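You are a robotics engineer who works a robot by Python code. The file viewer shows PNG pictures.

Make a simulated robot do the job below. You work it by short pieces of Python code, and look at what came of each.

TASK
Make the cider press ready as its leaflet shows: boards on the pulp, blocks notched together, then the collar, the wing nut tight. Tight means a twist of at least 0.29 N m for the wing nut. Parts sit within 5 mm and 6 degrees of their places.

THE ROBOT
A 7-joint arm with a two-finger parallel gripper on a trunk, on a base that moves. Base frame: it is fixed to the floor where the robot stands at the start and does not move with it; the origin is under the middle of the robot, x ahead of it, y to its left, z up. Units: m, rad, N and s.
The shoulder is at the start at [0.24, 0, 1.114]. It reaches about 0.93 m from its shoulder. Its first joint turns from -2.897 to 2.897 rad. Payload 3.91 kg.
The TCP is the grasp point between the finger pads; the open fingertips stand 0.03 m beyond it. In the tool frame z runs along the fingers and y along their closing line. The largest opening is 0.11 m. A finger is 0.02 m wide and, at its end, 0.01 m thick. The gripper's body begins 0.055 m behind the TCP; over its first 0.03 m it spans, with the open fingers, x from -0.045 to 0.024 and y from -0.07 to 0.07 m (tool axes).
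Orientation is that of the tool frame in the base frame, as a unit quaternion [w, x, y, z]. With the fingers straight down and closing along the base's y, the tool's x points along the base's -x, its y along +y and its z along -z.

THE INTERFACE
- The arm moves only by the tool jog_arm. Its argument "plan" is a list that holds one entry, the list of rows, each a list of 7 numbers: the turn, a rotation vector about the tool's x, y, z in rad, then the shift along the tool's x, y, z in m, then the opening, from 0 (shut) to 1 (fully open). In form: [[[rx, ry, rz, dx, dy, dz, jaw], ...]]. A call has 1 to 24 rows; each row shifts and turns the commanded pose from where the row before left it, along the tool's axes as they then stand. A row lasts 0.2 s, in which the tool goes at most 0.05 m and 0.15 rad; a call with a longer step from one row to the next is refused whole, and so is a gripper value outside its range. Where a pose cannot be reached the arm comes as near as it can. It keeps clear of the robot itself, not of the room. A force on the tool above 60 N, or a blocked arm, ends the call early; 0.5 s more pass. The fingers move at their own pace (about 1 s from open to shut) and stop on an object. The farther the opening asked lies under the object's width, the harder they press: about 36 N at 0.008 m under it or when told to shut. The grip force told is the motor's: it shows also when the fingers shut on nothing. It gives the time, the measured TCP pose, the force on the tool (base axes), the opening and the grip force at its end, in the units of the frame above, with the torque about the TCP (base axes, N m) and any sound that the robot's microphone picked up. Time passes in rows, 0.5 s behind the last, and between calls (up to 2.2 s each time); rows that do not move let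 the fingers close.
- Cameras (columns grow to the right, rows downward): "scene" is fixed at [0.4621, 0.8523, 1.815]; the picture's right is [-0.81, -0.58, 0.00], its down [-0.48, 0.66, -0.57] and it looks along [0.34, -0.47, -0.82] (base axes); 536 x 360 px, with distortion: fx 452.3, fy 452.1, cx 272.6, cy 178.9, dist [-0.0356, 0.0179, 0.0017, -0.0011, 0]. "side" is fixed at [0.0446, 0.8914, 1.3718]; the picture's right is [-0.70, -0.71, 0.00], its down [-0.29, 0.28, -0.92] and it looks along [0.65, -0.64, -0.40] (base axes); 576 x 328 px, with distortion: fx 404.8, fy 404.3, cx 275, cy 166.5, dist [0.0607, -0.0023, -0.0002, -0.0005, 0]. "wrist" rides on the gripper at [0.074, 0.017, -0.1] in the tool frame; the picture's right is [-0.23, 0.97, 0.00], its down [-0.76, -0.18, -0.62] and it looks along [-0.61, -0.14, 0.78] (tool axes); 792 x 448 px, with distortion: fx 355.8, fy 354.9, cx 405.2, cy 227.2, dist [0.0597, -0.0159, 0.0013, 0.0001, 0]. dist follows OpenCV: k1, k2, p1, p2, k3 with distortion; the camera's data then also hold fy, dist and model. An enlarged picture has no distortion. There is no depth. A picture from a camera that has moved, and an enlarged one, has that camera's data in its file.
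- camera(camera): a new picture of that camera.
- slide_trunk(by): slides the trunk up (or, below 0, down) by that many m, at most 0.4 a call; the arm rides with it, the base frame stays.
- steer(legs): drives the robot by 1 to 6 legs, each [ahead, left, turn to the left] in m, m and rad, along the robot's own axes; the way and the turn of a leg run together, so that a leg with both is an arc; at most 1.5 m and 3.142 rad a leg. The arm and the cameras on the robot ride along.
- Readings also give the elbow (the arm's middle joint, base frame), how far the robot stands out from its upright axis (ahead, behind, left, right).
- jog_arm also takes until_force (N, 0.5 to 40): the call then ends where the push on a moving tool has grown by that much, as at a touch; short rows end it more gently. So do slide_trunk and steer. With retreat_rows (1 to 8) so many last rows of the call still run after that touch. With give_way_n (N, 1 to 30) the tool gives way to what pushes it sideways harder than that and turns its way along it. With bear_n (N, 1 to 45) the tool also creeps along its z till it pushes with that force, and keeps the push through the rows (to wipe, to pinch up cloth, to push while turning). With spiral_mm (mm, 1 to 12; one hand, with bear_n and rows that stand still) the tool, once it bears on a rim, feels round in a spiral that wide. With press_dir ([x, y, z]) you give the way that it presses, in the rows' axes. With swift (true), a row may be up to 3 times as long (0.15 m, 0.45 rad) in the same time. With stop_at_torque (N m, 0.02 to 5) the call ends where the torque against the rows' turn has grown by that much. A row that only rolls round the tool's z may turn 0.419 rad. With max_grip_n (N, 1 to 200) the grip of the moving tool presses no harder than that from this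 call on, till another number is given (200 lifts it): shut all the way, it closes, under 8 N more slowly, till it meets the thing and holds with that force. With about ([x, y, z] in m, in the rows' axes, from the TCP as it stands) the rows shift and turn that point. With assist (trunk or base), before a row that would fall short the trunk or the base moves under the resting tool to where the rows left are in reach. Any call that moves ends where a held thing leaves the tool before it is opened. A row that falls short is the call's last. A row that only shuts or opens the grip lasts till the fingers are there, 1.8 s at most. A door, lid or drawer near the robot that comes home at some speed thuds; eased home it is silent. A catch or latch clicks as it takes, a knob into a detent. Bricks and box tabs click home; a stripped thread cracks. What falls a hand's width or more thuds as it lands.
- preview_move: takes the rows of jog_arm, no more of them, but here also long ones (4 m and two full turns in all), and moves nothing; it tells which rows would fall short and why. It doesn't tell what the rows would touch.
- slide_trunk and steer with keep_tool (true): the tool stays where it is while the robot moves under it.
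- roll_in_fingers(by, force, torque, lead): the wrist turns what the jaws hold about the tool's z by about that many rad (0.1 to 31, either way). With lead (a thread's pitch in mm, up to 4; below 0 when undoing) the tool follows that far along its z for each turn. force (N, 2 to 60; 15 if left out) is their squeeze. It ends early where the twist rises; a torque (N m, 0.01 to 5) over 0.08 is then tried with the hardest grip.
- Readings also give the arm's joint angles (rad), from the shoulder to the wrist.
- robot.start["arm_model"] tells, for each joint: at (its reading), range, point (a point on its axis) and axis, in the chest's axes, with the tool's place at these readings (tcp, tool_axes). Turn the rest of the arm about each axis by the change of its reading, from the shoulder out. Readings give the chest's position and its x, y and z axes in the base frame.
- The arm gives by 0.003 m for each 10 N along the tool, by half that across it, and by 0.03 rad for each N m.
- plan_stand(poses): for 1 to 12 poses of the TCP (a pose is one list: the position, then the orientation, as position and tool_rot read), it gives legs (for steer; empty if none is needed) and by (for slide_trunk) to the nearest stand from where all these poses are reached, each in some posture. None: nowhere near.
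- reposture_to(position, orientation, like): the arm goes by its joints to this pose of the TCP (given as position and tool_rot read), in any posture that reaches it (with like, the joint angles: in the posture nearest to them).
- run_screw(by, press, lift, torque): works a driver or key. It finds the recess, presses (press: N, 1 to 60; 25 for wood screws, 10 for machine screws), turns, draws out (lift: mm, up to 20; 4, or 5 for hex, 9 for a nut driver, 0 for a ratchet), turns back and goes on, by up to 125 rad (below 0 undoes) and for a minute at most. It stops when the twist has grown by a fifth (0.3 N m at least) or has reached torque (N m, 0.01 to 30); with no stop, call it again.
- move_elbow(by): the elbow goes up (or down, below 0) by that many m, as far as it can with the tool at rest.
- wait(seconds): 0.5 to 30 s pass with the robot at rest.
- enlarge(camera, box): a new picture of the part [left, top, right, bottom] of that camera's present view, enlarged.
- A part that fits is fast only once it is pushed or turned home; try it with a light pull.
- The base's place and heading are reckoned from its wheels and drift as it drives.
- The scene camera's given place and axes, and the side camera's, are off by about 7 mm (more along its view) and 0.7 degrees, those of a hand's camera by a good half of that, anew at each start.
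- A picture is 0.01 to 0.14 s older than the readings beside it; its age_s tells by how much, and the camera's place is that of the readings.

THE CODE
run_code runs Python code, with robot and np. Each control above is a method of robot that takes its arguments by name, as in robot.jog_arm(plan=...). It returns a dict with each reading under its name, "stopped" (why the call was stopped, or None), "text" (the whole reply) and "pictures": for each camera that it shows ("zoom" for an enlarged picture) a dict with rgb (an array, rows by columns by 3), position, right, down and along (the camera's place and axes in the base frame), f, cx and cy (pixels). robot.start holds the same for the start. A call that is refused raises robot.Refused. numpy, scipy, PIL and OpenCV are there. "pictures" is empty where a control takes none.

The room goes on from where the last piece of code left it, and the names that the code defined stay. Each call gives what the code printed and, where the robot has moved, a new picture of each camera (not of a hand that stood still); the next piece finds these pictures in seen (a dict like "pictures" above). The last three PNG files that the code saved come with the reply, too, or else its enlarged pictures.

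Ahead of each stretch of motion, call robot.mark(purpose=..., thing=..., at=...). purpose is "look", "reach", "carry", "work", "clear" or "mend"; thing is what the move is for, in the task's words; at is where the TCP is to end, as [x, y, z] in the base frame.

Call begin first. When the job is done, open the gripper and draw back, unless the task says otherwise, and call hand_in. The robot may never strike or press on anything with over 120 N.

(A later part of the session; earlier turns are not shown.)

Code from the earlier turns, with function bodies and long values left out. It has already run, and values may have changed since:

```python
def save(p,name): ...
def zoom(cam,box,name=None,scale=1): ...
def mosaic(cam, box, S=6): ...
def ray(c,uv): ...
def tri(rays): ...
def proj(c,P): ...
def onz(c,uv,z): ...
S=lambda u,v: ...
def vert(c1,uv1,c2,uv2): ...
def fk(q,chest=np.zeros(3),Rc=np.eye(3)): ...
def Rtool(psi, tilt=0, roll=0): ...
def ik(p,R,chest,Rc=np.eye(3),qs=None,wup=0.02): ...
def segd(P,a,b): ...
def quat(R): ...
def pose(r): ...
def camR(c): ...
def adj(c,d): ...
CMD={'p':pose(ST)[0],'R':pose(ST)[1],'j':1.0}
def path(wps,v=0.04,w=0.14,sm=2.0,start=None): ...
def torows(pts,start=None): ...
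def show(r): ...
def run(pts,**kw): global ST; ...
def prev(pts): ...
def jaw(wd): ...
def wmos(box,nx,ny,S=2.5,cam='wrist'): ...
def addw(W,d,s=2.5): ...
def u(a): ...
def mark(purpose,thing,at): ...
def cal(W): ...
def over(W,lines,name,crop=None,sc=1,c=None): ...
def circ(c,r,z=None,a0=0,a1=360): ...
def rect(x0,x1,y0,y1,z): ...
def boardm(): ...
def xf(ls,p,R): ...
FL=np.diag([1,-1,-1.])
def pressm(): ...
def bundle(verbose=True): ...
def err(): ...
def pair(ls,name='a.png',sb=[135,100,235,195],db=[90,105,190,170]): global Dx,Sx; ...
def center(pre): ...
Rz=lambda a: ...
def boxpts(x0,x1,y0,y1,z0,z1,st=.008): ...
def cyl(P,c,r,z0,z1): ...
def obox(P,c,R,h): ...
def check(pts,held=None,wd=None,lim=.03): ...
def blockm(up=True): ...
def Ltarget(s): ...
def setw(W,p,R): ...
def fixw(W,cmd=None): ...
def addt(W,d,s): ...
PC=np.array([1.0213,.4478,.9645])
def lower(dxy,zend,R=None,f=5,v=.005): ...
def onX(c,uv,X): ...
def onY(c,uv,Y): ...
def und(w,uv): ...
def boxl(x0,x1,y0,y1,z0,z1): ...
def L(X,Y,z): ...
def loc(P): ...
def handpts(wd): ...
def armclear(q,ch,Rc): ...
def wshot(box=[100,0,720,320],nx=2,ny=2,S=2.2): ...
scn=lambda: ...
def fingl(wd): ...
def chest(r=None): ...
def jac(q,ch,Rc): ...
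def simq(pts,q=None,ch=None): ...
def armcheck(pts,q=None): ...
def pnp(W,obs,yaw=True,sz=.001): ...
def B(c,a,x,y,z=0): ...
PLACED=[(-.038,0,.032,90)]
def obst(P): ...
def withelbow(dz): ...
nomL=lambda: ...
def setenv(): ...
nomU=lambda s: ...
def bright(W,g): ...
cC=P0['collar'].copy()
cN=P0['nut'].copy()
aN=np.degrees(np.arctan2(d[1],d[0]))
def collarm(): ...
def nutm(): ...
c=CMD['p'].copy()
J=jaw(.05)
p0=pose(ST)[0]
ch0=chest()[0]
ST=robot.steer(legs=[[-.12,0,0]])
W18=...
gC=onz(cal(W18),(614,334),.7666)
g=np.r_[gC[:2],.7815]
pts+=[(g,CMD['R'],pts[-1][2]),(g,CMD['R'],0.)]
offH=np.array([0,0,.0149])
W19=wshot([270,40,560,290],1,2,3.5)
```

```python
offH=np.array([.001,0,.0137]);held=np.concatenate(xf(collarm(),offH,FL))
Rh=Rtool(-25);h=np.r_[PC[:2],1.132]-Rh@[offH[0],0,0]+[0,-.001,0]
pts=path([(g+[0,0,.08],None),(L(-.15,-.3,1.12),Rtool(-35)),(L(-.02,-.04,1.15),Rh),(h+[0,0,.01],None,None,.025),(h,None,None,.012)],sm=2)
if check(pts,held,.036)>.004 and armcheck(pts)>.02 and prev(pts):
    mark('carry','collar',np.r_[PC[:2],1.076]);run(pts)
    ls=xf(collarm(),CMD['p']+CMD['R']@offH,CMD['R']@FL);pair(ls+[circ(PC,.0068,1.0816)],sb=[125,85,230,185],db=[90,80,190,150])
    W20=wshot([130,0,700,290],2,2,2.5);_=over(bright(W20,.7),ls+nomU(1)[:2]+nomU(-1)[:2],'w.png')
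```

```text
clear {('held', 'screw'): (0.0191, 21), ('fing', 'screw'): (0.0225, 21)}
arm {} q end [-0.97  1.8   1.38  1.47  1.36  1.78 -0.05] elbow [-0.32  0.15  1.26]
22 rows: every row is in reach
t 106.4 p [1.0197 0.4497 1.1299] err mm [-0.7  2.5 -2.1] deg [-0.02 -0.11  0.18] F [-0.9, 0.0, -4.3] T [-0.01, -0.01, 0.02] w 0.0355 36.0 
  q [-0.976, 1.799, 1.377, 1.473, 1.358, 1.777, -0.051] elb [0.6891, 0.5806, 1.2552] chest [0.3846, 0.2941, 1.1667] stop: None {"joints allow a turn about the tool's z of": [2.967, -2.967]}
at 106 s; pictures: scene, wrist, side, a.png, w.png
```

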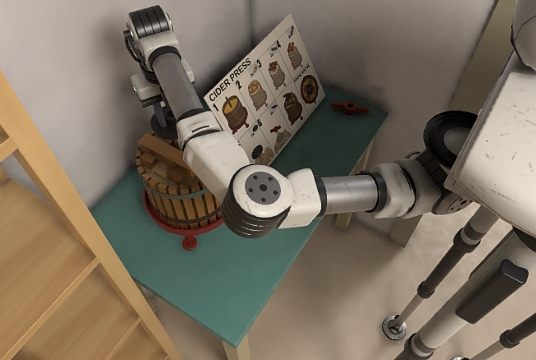

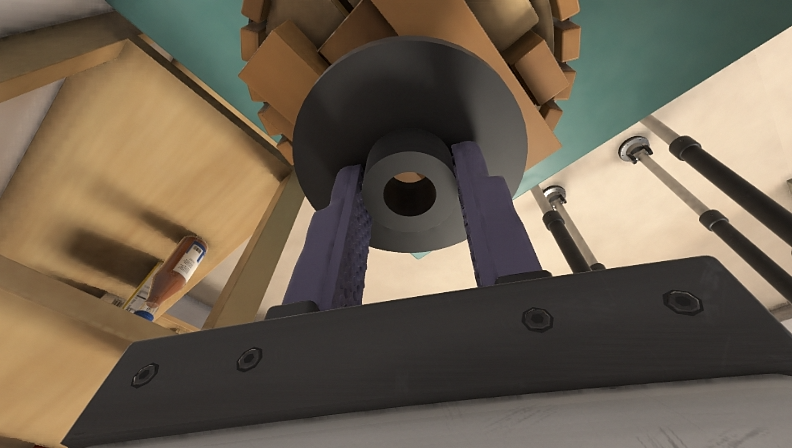

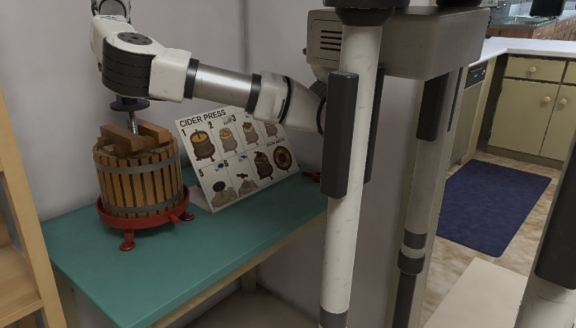

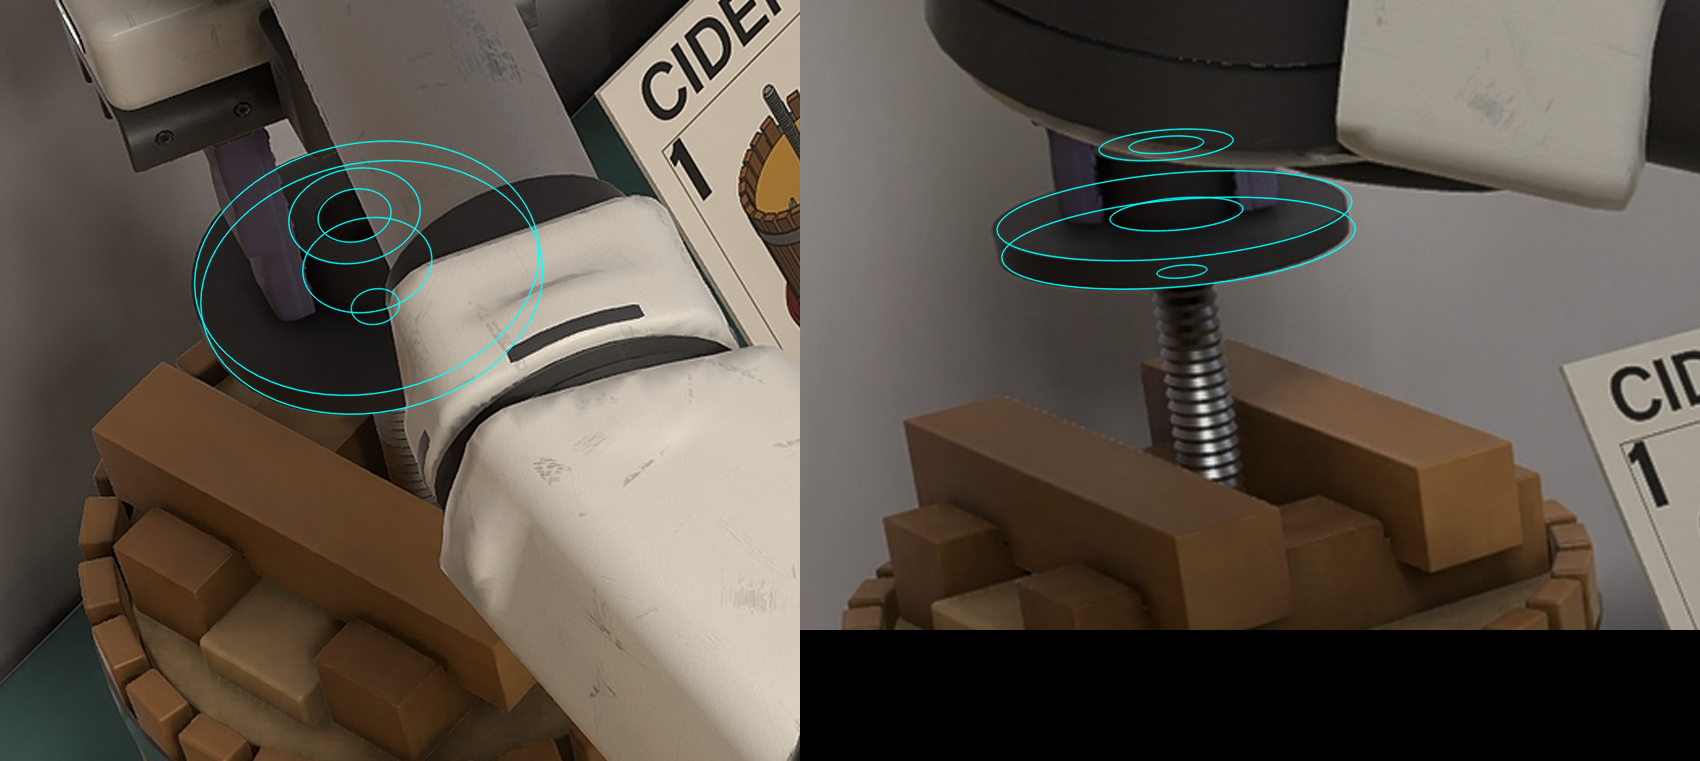

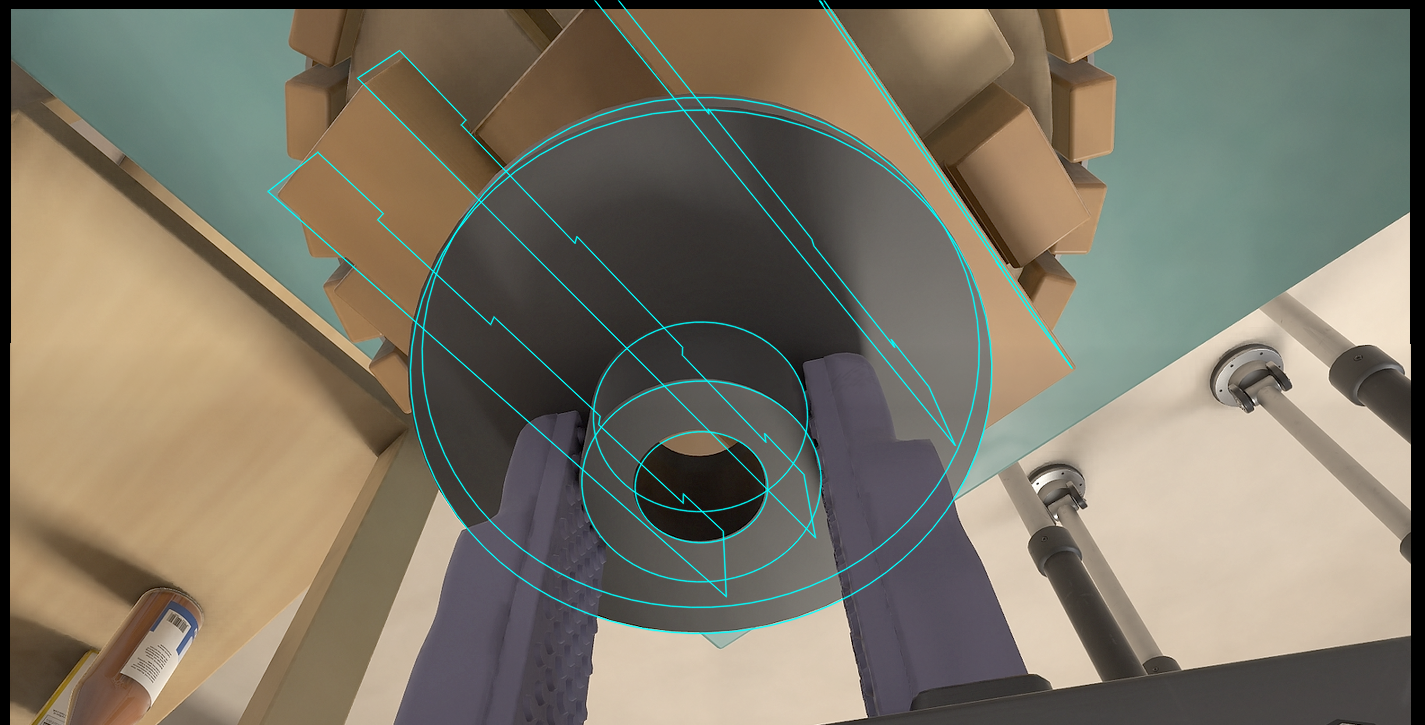

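```python
lower([-.0002,.0001],1.071,f=6)
pair(xf(collarm(),np.r_[PC[:2],1.0625],np.eye(3)),sb=[125,95,230,195])
```

```text
t 109.9 p [1.0189 0.4499 1.0731] err mm [-1.3  2.6  2.1] deg [ 0.06 -0.25  0.18] F [0.1, -0.8, -2.2] T [0.12, -0.06, -0.01] w 0.0355 35.6 
  q [-0.997, 1.728, 1.443, 1.538, 1.419, 1.7, -0.072] elb [0.6915, 0.5904, 1.2245] chest [0.3844, 0.294, 1.1667] stop: stopped in row 14: the force on the tool changed by as much as was asked; the commanded pose now lies on the row's line, as far along as the tool got {"joints allow a turn about the tool's z of": [2.967, -2.967], 'stopped in row 14': "the force on the tool changed by as much as was asked; the commanded pose now lies on the row's line, as far along as the tool got"}
at 110 s; pictures: scene, wrist, side, a.png
```

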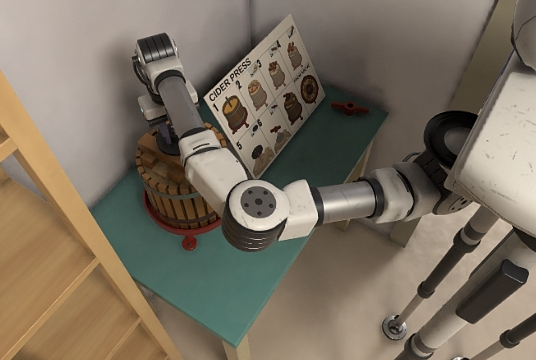

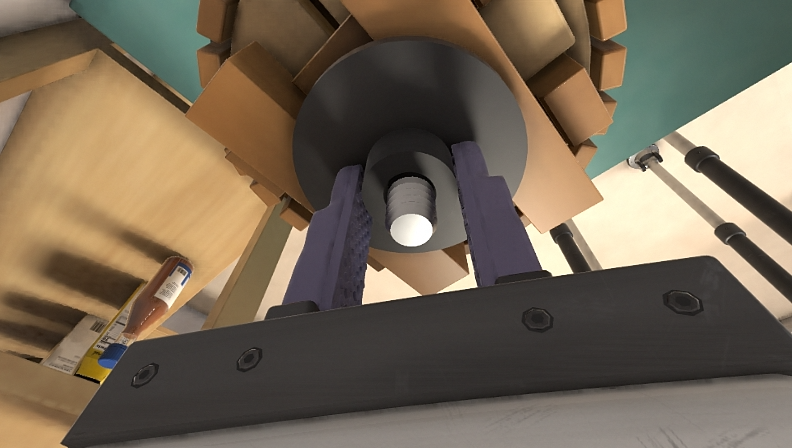

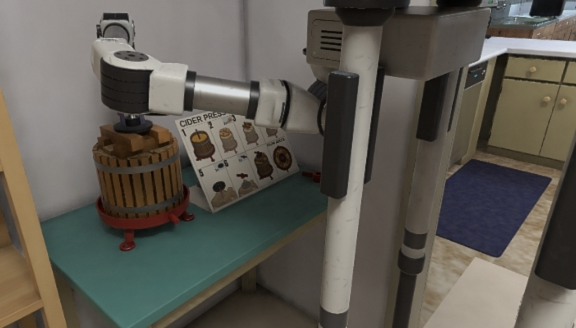

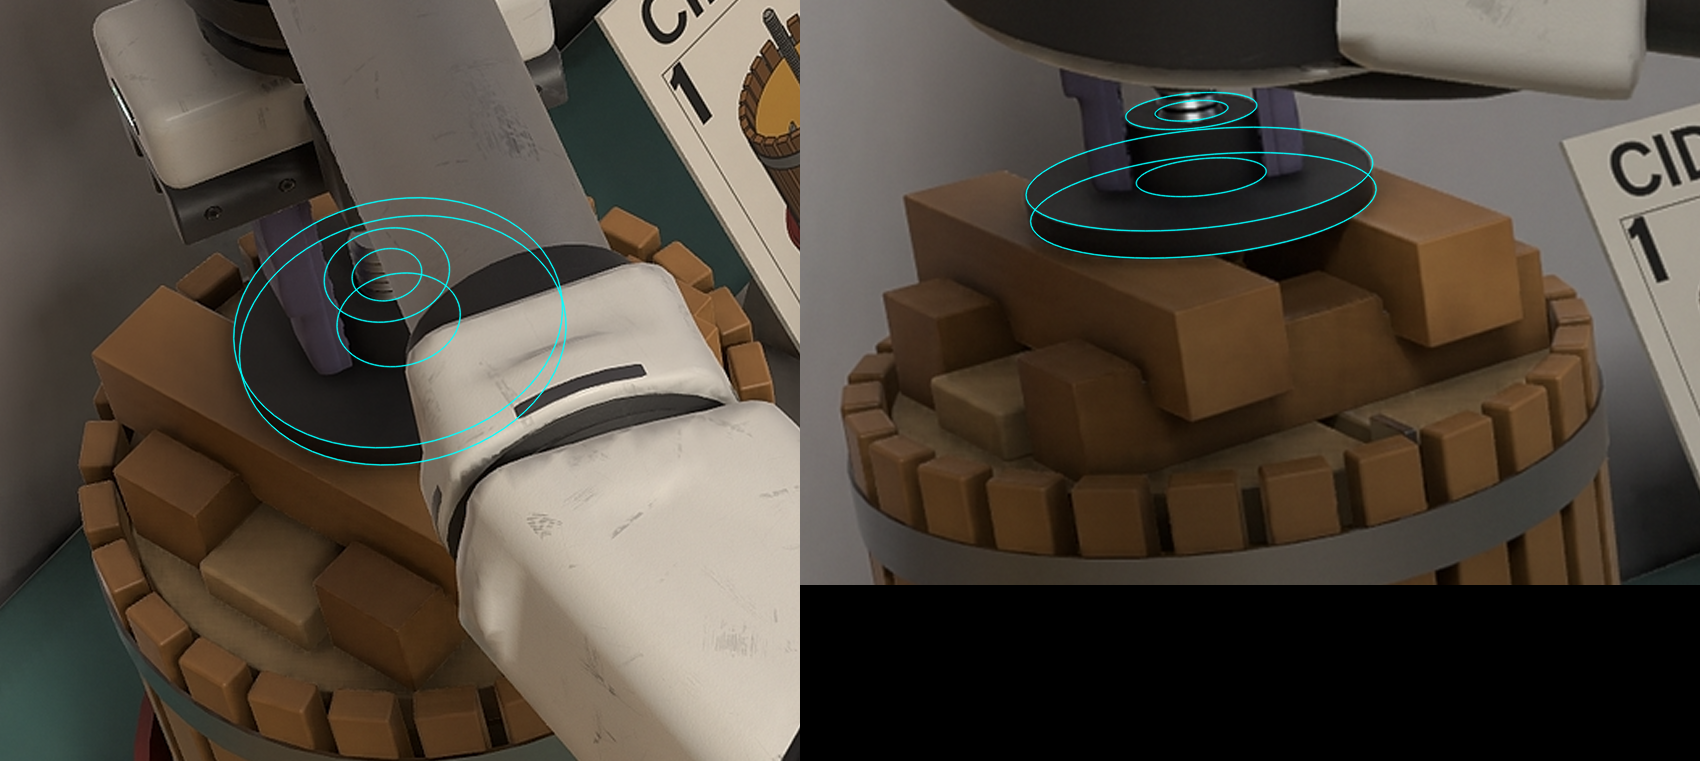

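```python
CMD['p'][2]=1.0755
W21=wshot([330,130,500,260],1,1,5);_=over(W21,[circ(PC,.0068,1.0816),circ(CMD['p'],.0068,1.0816)[::2],circ(PC,.01,1.0625)],'b.png');PCcmd=CMD['p'].copy();print(PCcmd)
c=CMD['p'].copy();J=jaw(.06)
mark('clear','collar',c+[0,0,.05])
run([(c,CMD['R'],J)])
g=np.r_[cN[:2]+(gC-cC)[:2],.7815]
pts=path([(c+[0,0,.06],None,J,.03),(L(-.14,-.38,1.11),Rtool(10)),(np.r_[g[:2],.93]+[0,.01,0],Rtool(aN)),(np.r_[g[:2],.835],None,None,.03)],sm=2,v=.045)
if check(pts)>.005 and armcheck(pts)>.02 and prev(pts):
    mark('reach','wing nut',g);run(pts)
    W22=wshot([200,0,620,260],2,1,3);_=over(bright(W22,.7),xf(nutm(),np.r_[g[:2],.7666],Rz(aN)),'w.png')
    pair(xf(collarm(),np.r_[PC[:2],1.0625],np.eye(3)),sb=[125,95,230,195])
```

```text
[1.0202 0.4473 1.0755]
t 110.6 p [1.0189 0.45   1.0731] err mm [-1.3  2.7 -2.4] deg [ 0.06 -0.25  0.18] F [0.7, -0.3, 0.0] T [0.01, 0.03, -0.04] w 0.0596 0.0 
  q [-0.997, 1.728, 1.443, 1.538, 1.419, 1.7, -0.07] elb [0.6894, 0.5899, 1.2258] chest [0.3843, 0.2923, 1.1662] stop: None {'mean force': [-0.41, -0.12, -0.85], "joints allow a turn about the tool's z of": [2.967, -2.967]}
clear {('fing', 'screw'): (0.0152, 2), ('fing', 'placed'): (0.0136, 0), ('body', 'rwall'): (0.0271, 21)}
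arm {'rwall': (0.041, 21)} q end [ 0.2   1.59  1.92  1.48  1.52  1.23 -1.96] elbow [-0.2  -0.22  1.16]
22 rows: every row is in reach
t 115.5 p [ 0.8613 -0.1233  0.8323] err mm [ 1.8  2.  -2.7] deg [ 0.15 -0.21 -0.08] F [-0.1, 0.1, -0.4] T [0.02, -0.01, 0.01] w 0.0596 0.0 
  q [0.187, 1.548, 1.878, 1.475, 1.567, 1.265, -1.963] elb [0.839, 0.223, 1.1477] chest [0.3843, 0.2923, 1.166] stop: None {"joints allow a turn about the tool's z of": [4.887, -1.047]}
at 115 s; pictures: scene, wrist, side, b.png, w.png, a.png
```

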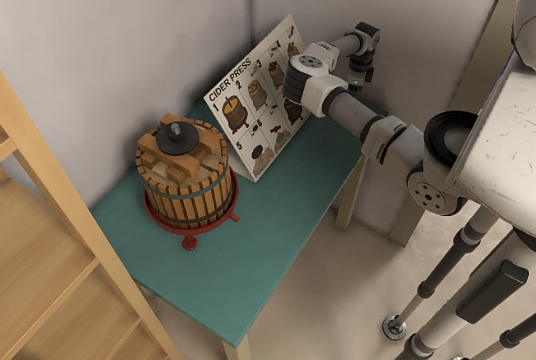

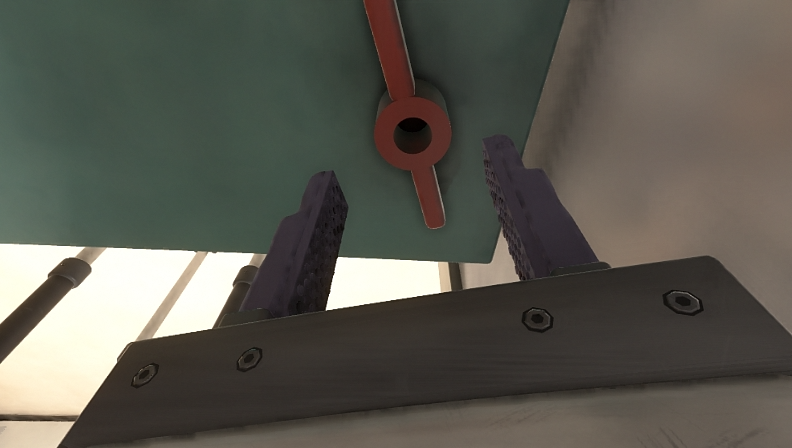

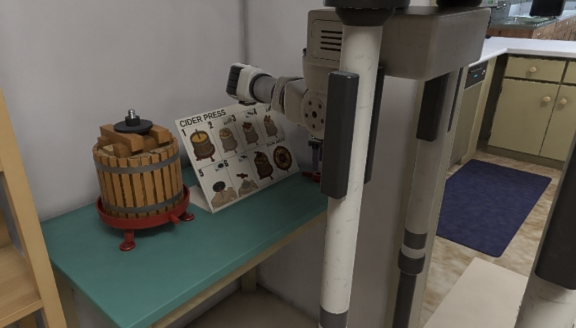

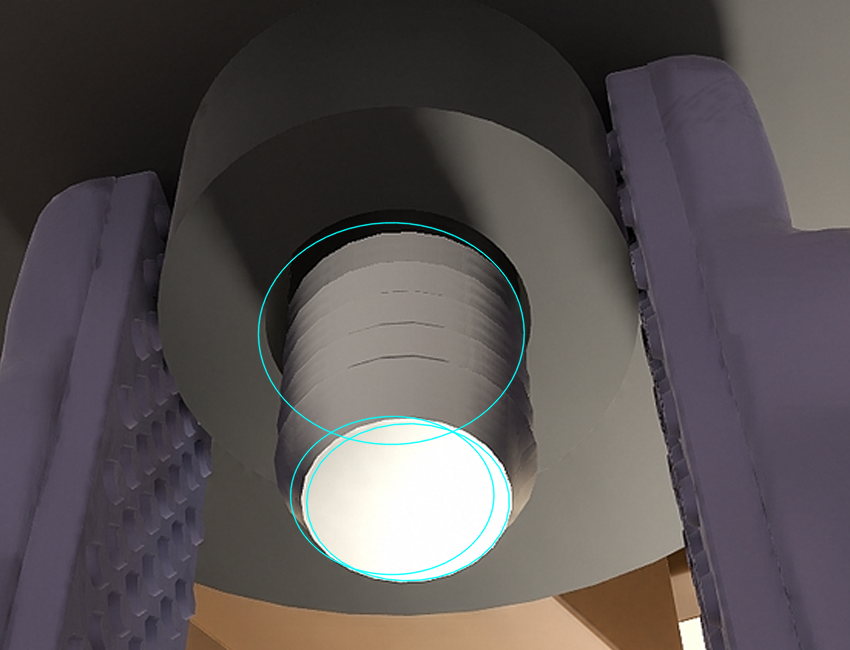

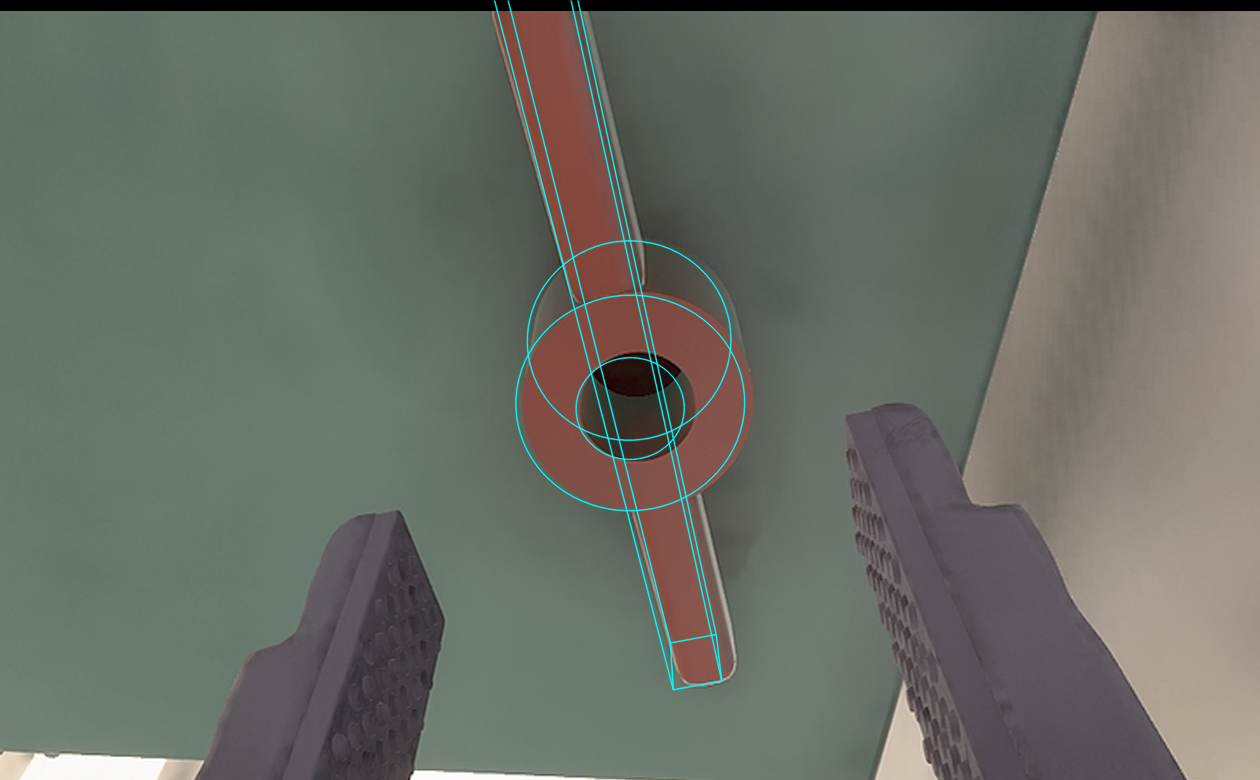

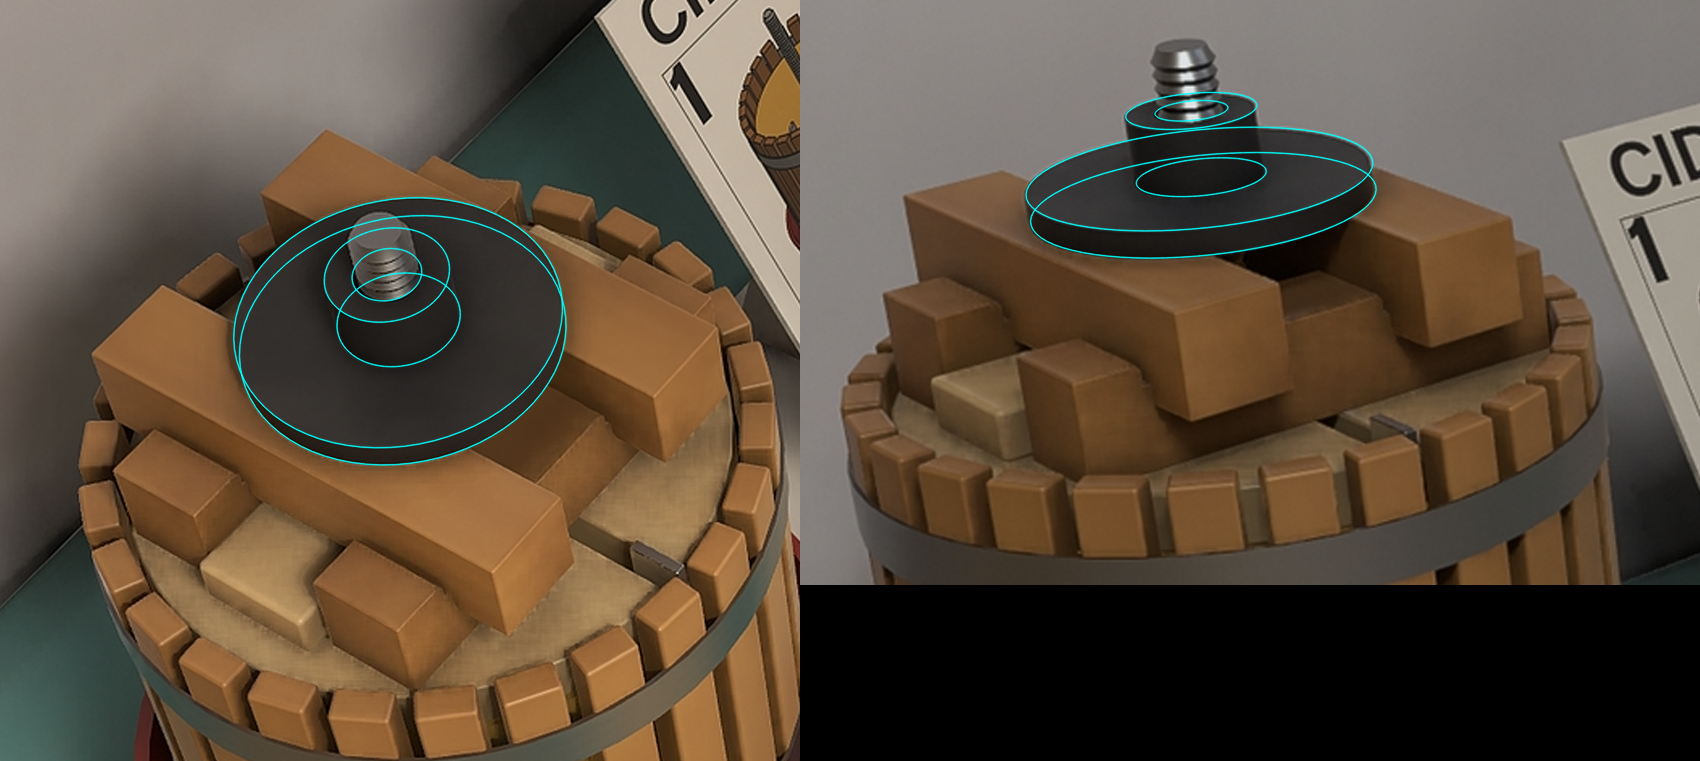

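```python
gN=onz(cal(W22),(637,406),.768);print(gN[:2]-g[:2])
g=np.r_[gN[:2],.7818]
pts=path([(g+[0,0,.03],None),(g,None)],v=.02);pts+=[(g,CMD['R'],pts[-1][2]),(g,CMD['R'],0.)];run(pts)
offH=np.array([0,0,.0138])
def nutm():return [circ([0,0,0],.0095),circ([0,0,0],.019),circ([0,0,0],.019,-.028)]+boxl(-.062,.062,-.006,.006,-.018,-.002)[:2]
W23=wshot([300,60,520,290],1,2,4);_=over(bright(W23,.7),xf(nutm(),CMD['p']+CMD['R']@offH,CMD['R']@FL),'w.png')
```

```text
[ 0.0014 -0.001 ]
t 118.1 p [ 0.8648 -0.1259  0.7807] err mm [ 3.8  0.4 -1.1] deg [ 0.15 -0.21 -0.08] F [0.5, 0.2, -0.2] T [0.04, -0.05, 0.01] w 0.0377 35.5 
  q [0.218, 1.47, 1.93, 1.398, 1.616, 1.203, -1.941] elb [0.8337, 0.2096, 1.1139] chest [0.3843, 0.2923, 1.166] stop: None {'mean force': [0.09, 0.23, -0.04], "joints allow a turn about the tool's z of": [4.887, -1.047]}
at 118 s; pictures: scene, wrist, side, w.png
```

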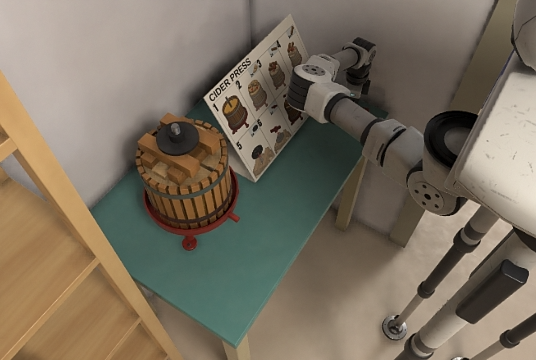

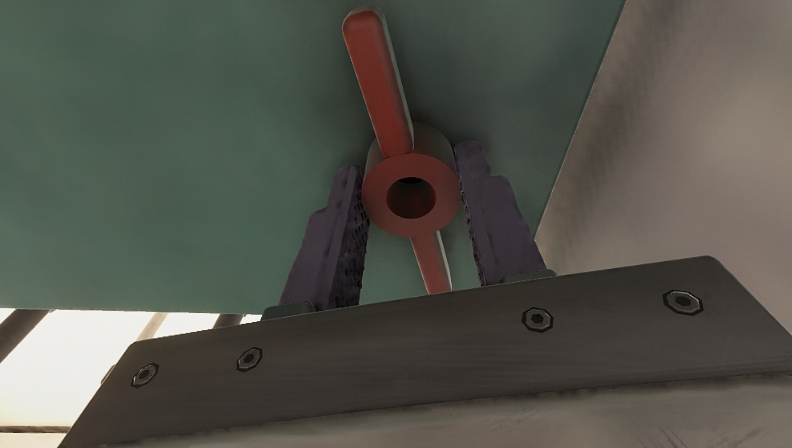

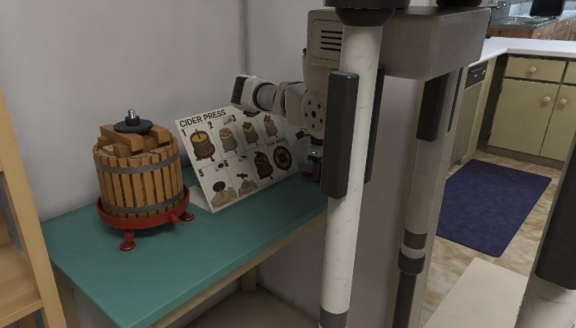

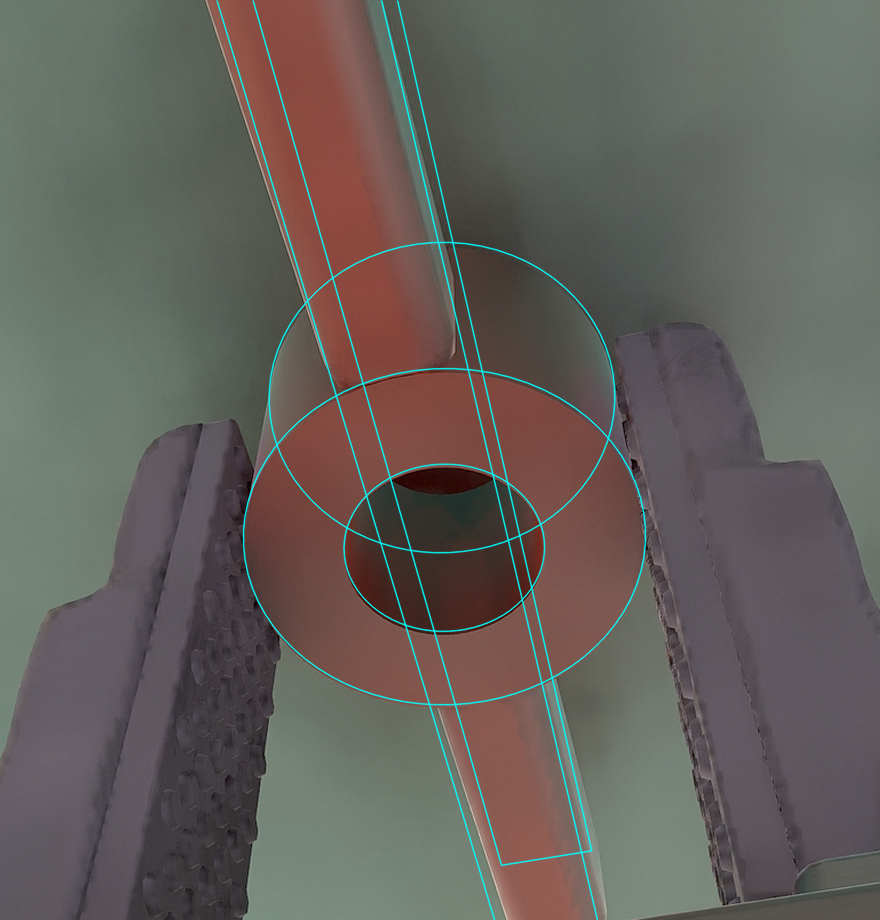

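```python
held=np.concatenate(xf(nutm(),offH,FL));PSI=135
Rh=Rtool(PSI);h=np.array([1.0205,.4472,1.130])
pts=path([(g+[0,.004,.07],None),(L(-.16,-.4,1.1),Rtool(60)),(L(-.02,-.04,1.15),Rh),(h+[0,0,.01],None,None,.025),(h,None,None,.012)],sm=2,v=.043)
if check(pts,held,.038)>.004 and armcheck(pts)>.02 and prev(pts):
    mark('carry','wing nut',np.r_[PC[:2],1.12]);run(pts)
    ls=xf(nutm(),np.r_[PC[:2],h[2]-offH[2]],Rz(PSI+2.5));pair(ls+[circ(PC,.0068,1.0816)],sb=[140,90,210,155],db=[100,82,165,135])
    W24=wshot([130,0,700,290],2,2,2.5);_=over(bright(W24,.7),xf(nutm(),CMD['p']+CMD['R']@offH,CMD['R']@FL)[:3]+xf(collarm(),np.r_[PC[:2],1.0625],np.eye(3))+nomU(1)[:2]+nomU(-1)[:2],'w.png')
```

```text
clear {('body', 'rwall'): (0.0262, 0), ('held', 'screw'): (0.0115, 22), ('fing', 'screw'): (0.021, 22)}
arm {'rwall': (0.04, 0)} q end [-0.99  1.99  1.59  1.47  1.15  1.6  -2.78] elbow [-0.33  0.14  1.31]
23 rows: every row is in reach
t 123.1 p [1.0186 0.4492 1.1289] err mm [-1.9  2.  -1.1] deg [ 0.27 -0.24  0.33] F [0.2, -1.2, -3.9] T [0.0, 0.01, 0.0] w 0.0377 35.9 
  q [-0.991, 1.927, 1.518, 1.478, 1.227, 1.651, -2.812] elb [0.6808, 0.5743, 1.2944] chest [0.3845, 0.2923, 1.1659] stop: None {"joints allow a turn about the tool's z of": [5.76, -0.175]}
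at 123 s; pictures: scene, wrist, side, a.png, w.png
```

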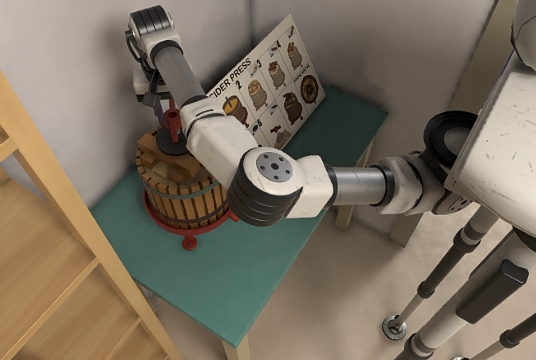

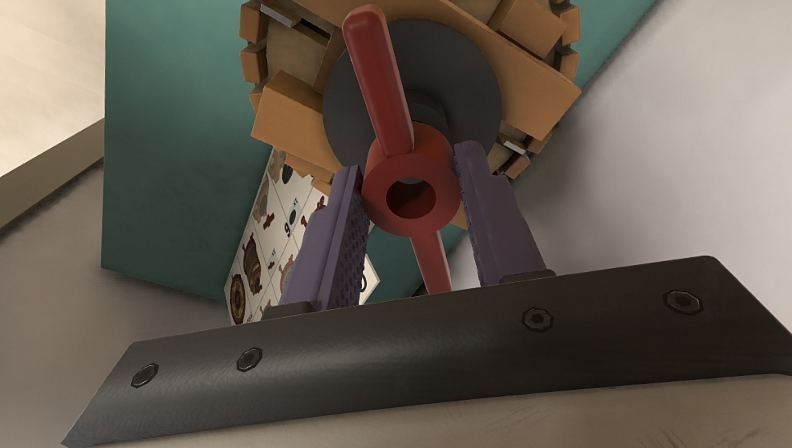

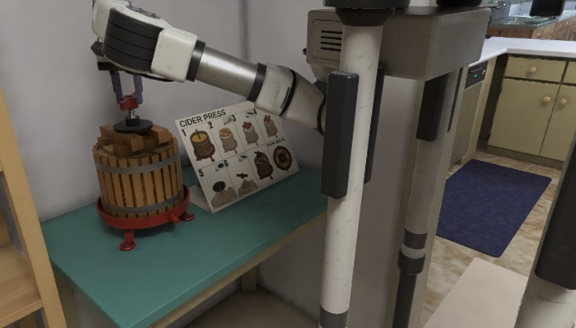

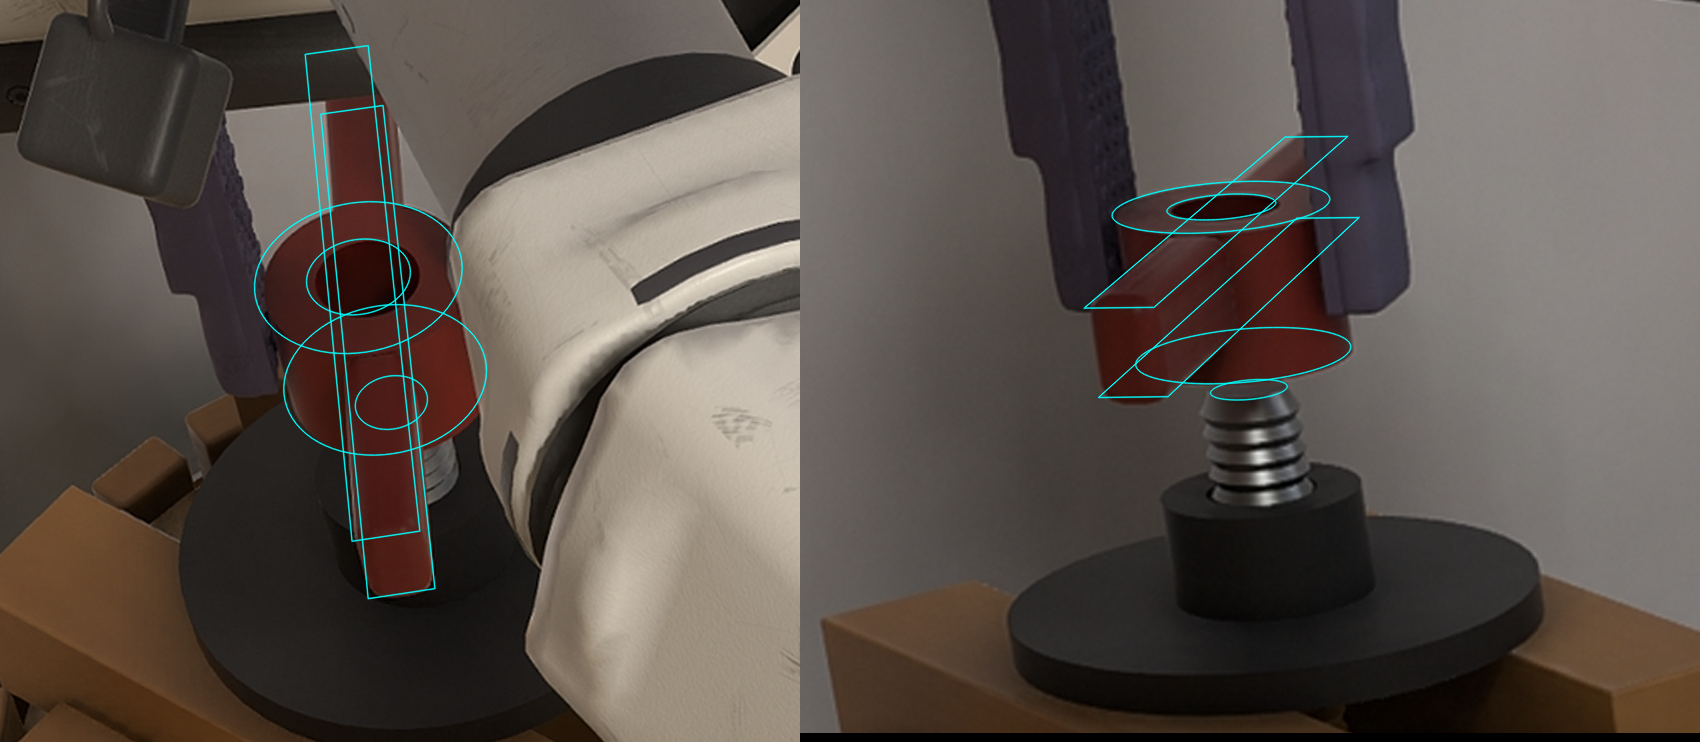

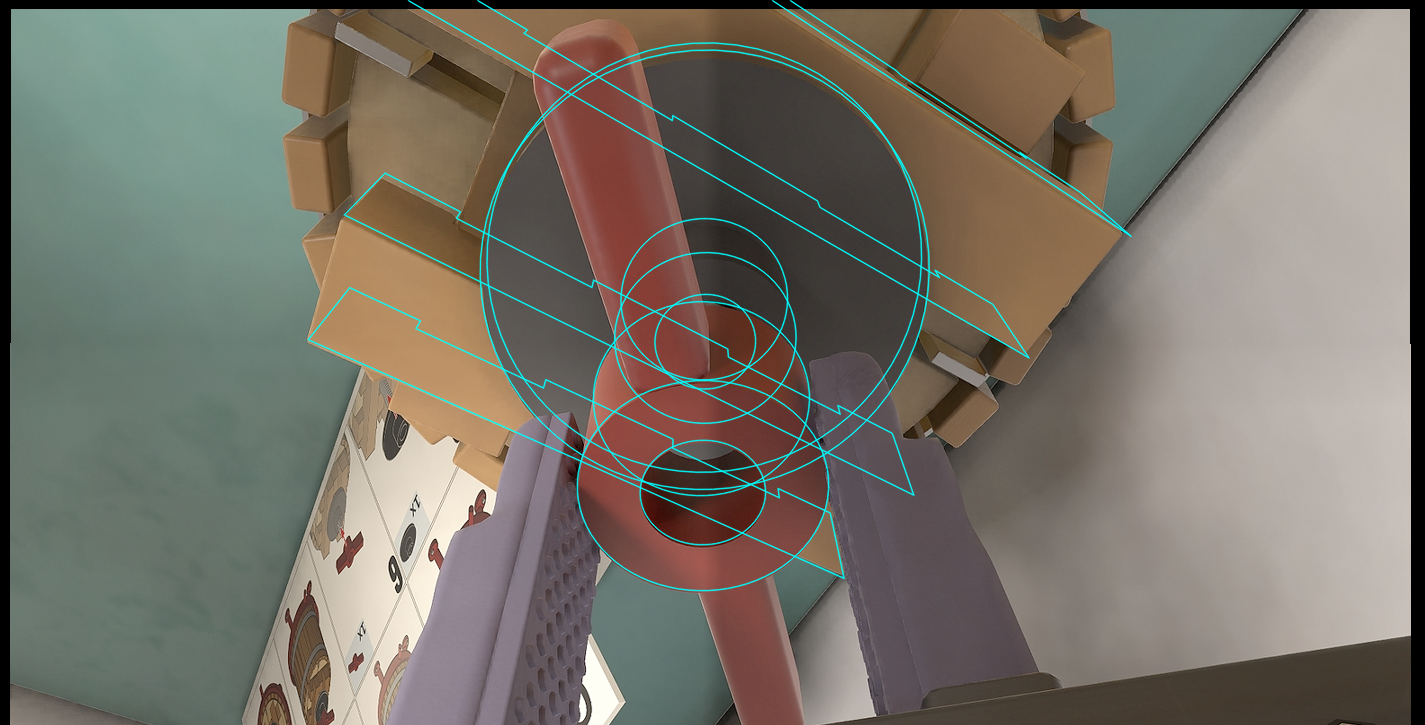

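```python
lower([.001,.0001],1.110,f=5,v=.003)
def nutview(name='a.png'):
    pair(xf(nutm()[:3],np.r_[PC[:2],CMD['p'][2]-offH[2]],np.eye(3)),name,sb=[140,90,210,155],db=[100,85,165,138])
CMD['p'][2]+=.002 if ST['stopped'] else 0
nutview()
```

```text
t 124.7 p [1.0204 0.4486 1.1196] err mm [-1.1  1.3  9.6] deg [ 0.11 -0.04  0.18] F [-1.2, -1.0, -1.9] T [0.05, 0.04, -0.06] w 0.0377 36.0 
  q [-0.991, 1.916, 1.531, 1.485, 1.234, 1.637, -2.813] elb [0.6832, 0.5751, 1.2874] chest [0.3844, 0.2923, 1.1659] stop: stopped in row 6: the force on the tool changed by as much as was asked; the commanded pose now lies on the row's line, as far along as the tool got {"joints allow a turn about the tool's z of": [5.76, -0.175], 'stopped in row 6': "the force on the tool changed by as much as was asked; the commanded pose now lies on the row's line, as far along as the tool got"}
at 125 s; pictures: scene, wrist, side, a.png
```

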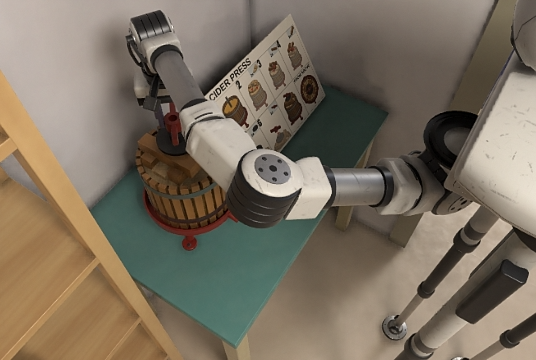

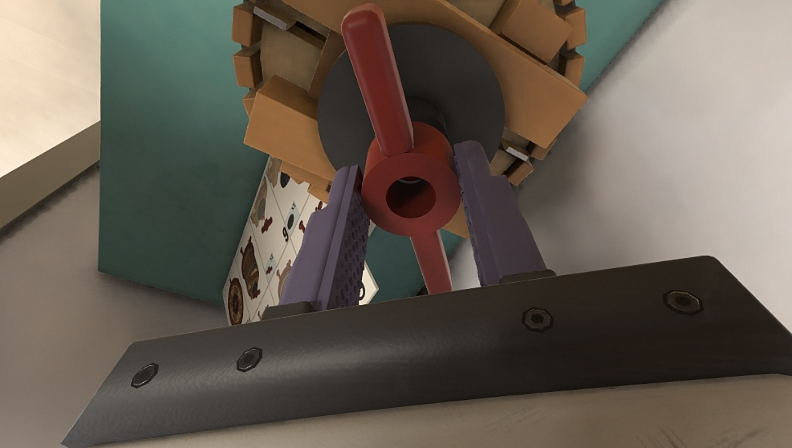

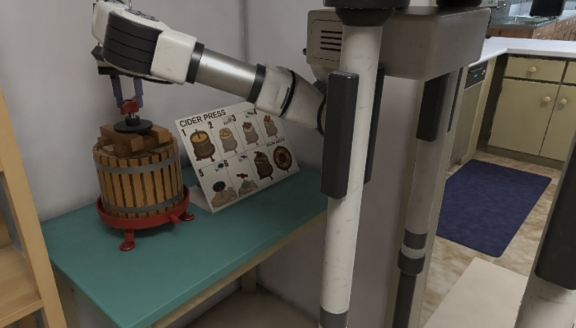

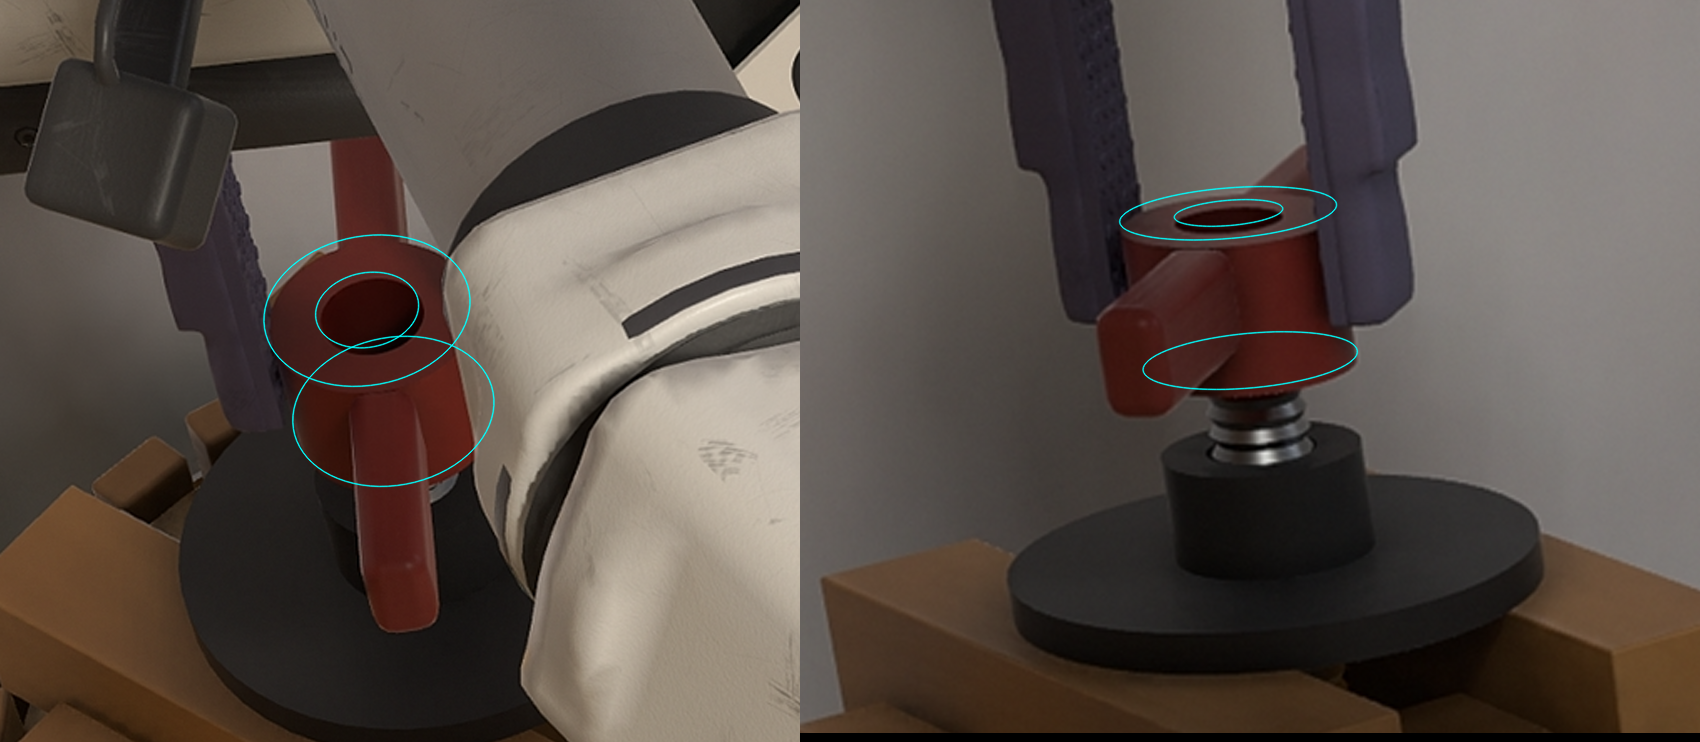

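```python
CMD['p'][2]=1.1198
def turn(deg,j=0.,step=.41,**kw):
    global ST,PSI
    a=np.radians(deg);n=int(np.ceil(abs(a)/step+1));wts=np.ones(n);wts[[0,-1]]=.5;wts*=a/wts.sum()
    z0=pose(ST)[0][2];R1=pose(ST)[1]
    ST=robot.jog_arm(plan=[[[0,0,float(x),0,0,0,j] for x in wts]],**kw)
    PSI-=deg;CMD['R']=Rtool(PSI);CMD['j']=j;show(ST);print('dz',pose(ST)[0][2]-z0)
mark('work','wing nut',np.r_[PC[:2],1.104])
turn(326,bear_n=5,stop_at_torque=.3)
CMD['p'][2]-=.004*326/360
nutview()
```

```text
t 128.6 p [1.0206 0.449  1.1153] err mm [-0.9  1.7 -4.5] deg [0.12 0.1  0.22] F [-4.4, 0.1, 1.0] T [-0.15, 0.22, 0.01] w 0.0377 36.2 
  q [-0.955, 1.691, 1.3, 1.485, 1.471, 1.85, 2.829] elb [0.7015, 0.5851, 1.2164] chest [0.384, 0.2924, 1.166] stop: None {"joints allow a turn about the tool's z of": [0.175, -5.934]}
dz -0.0042999999999999705
at 129 s; pictures: scene, wrist, side, a.png
```

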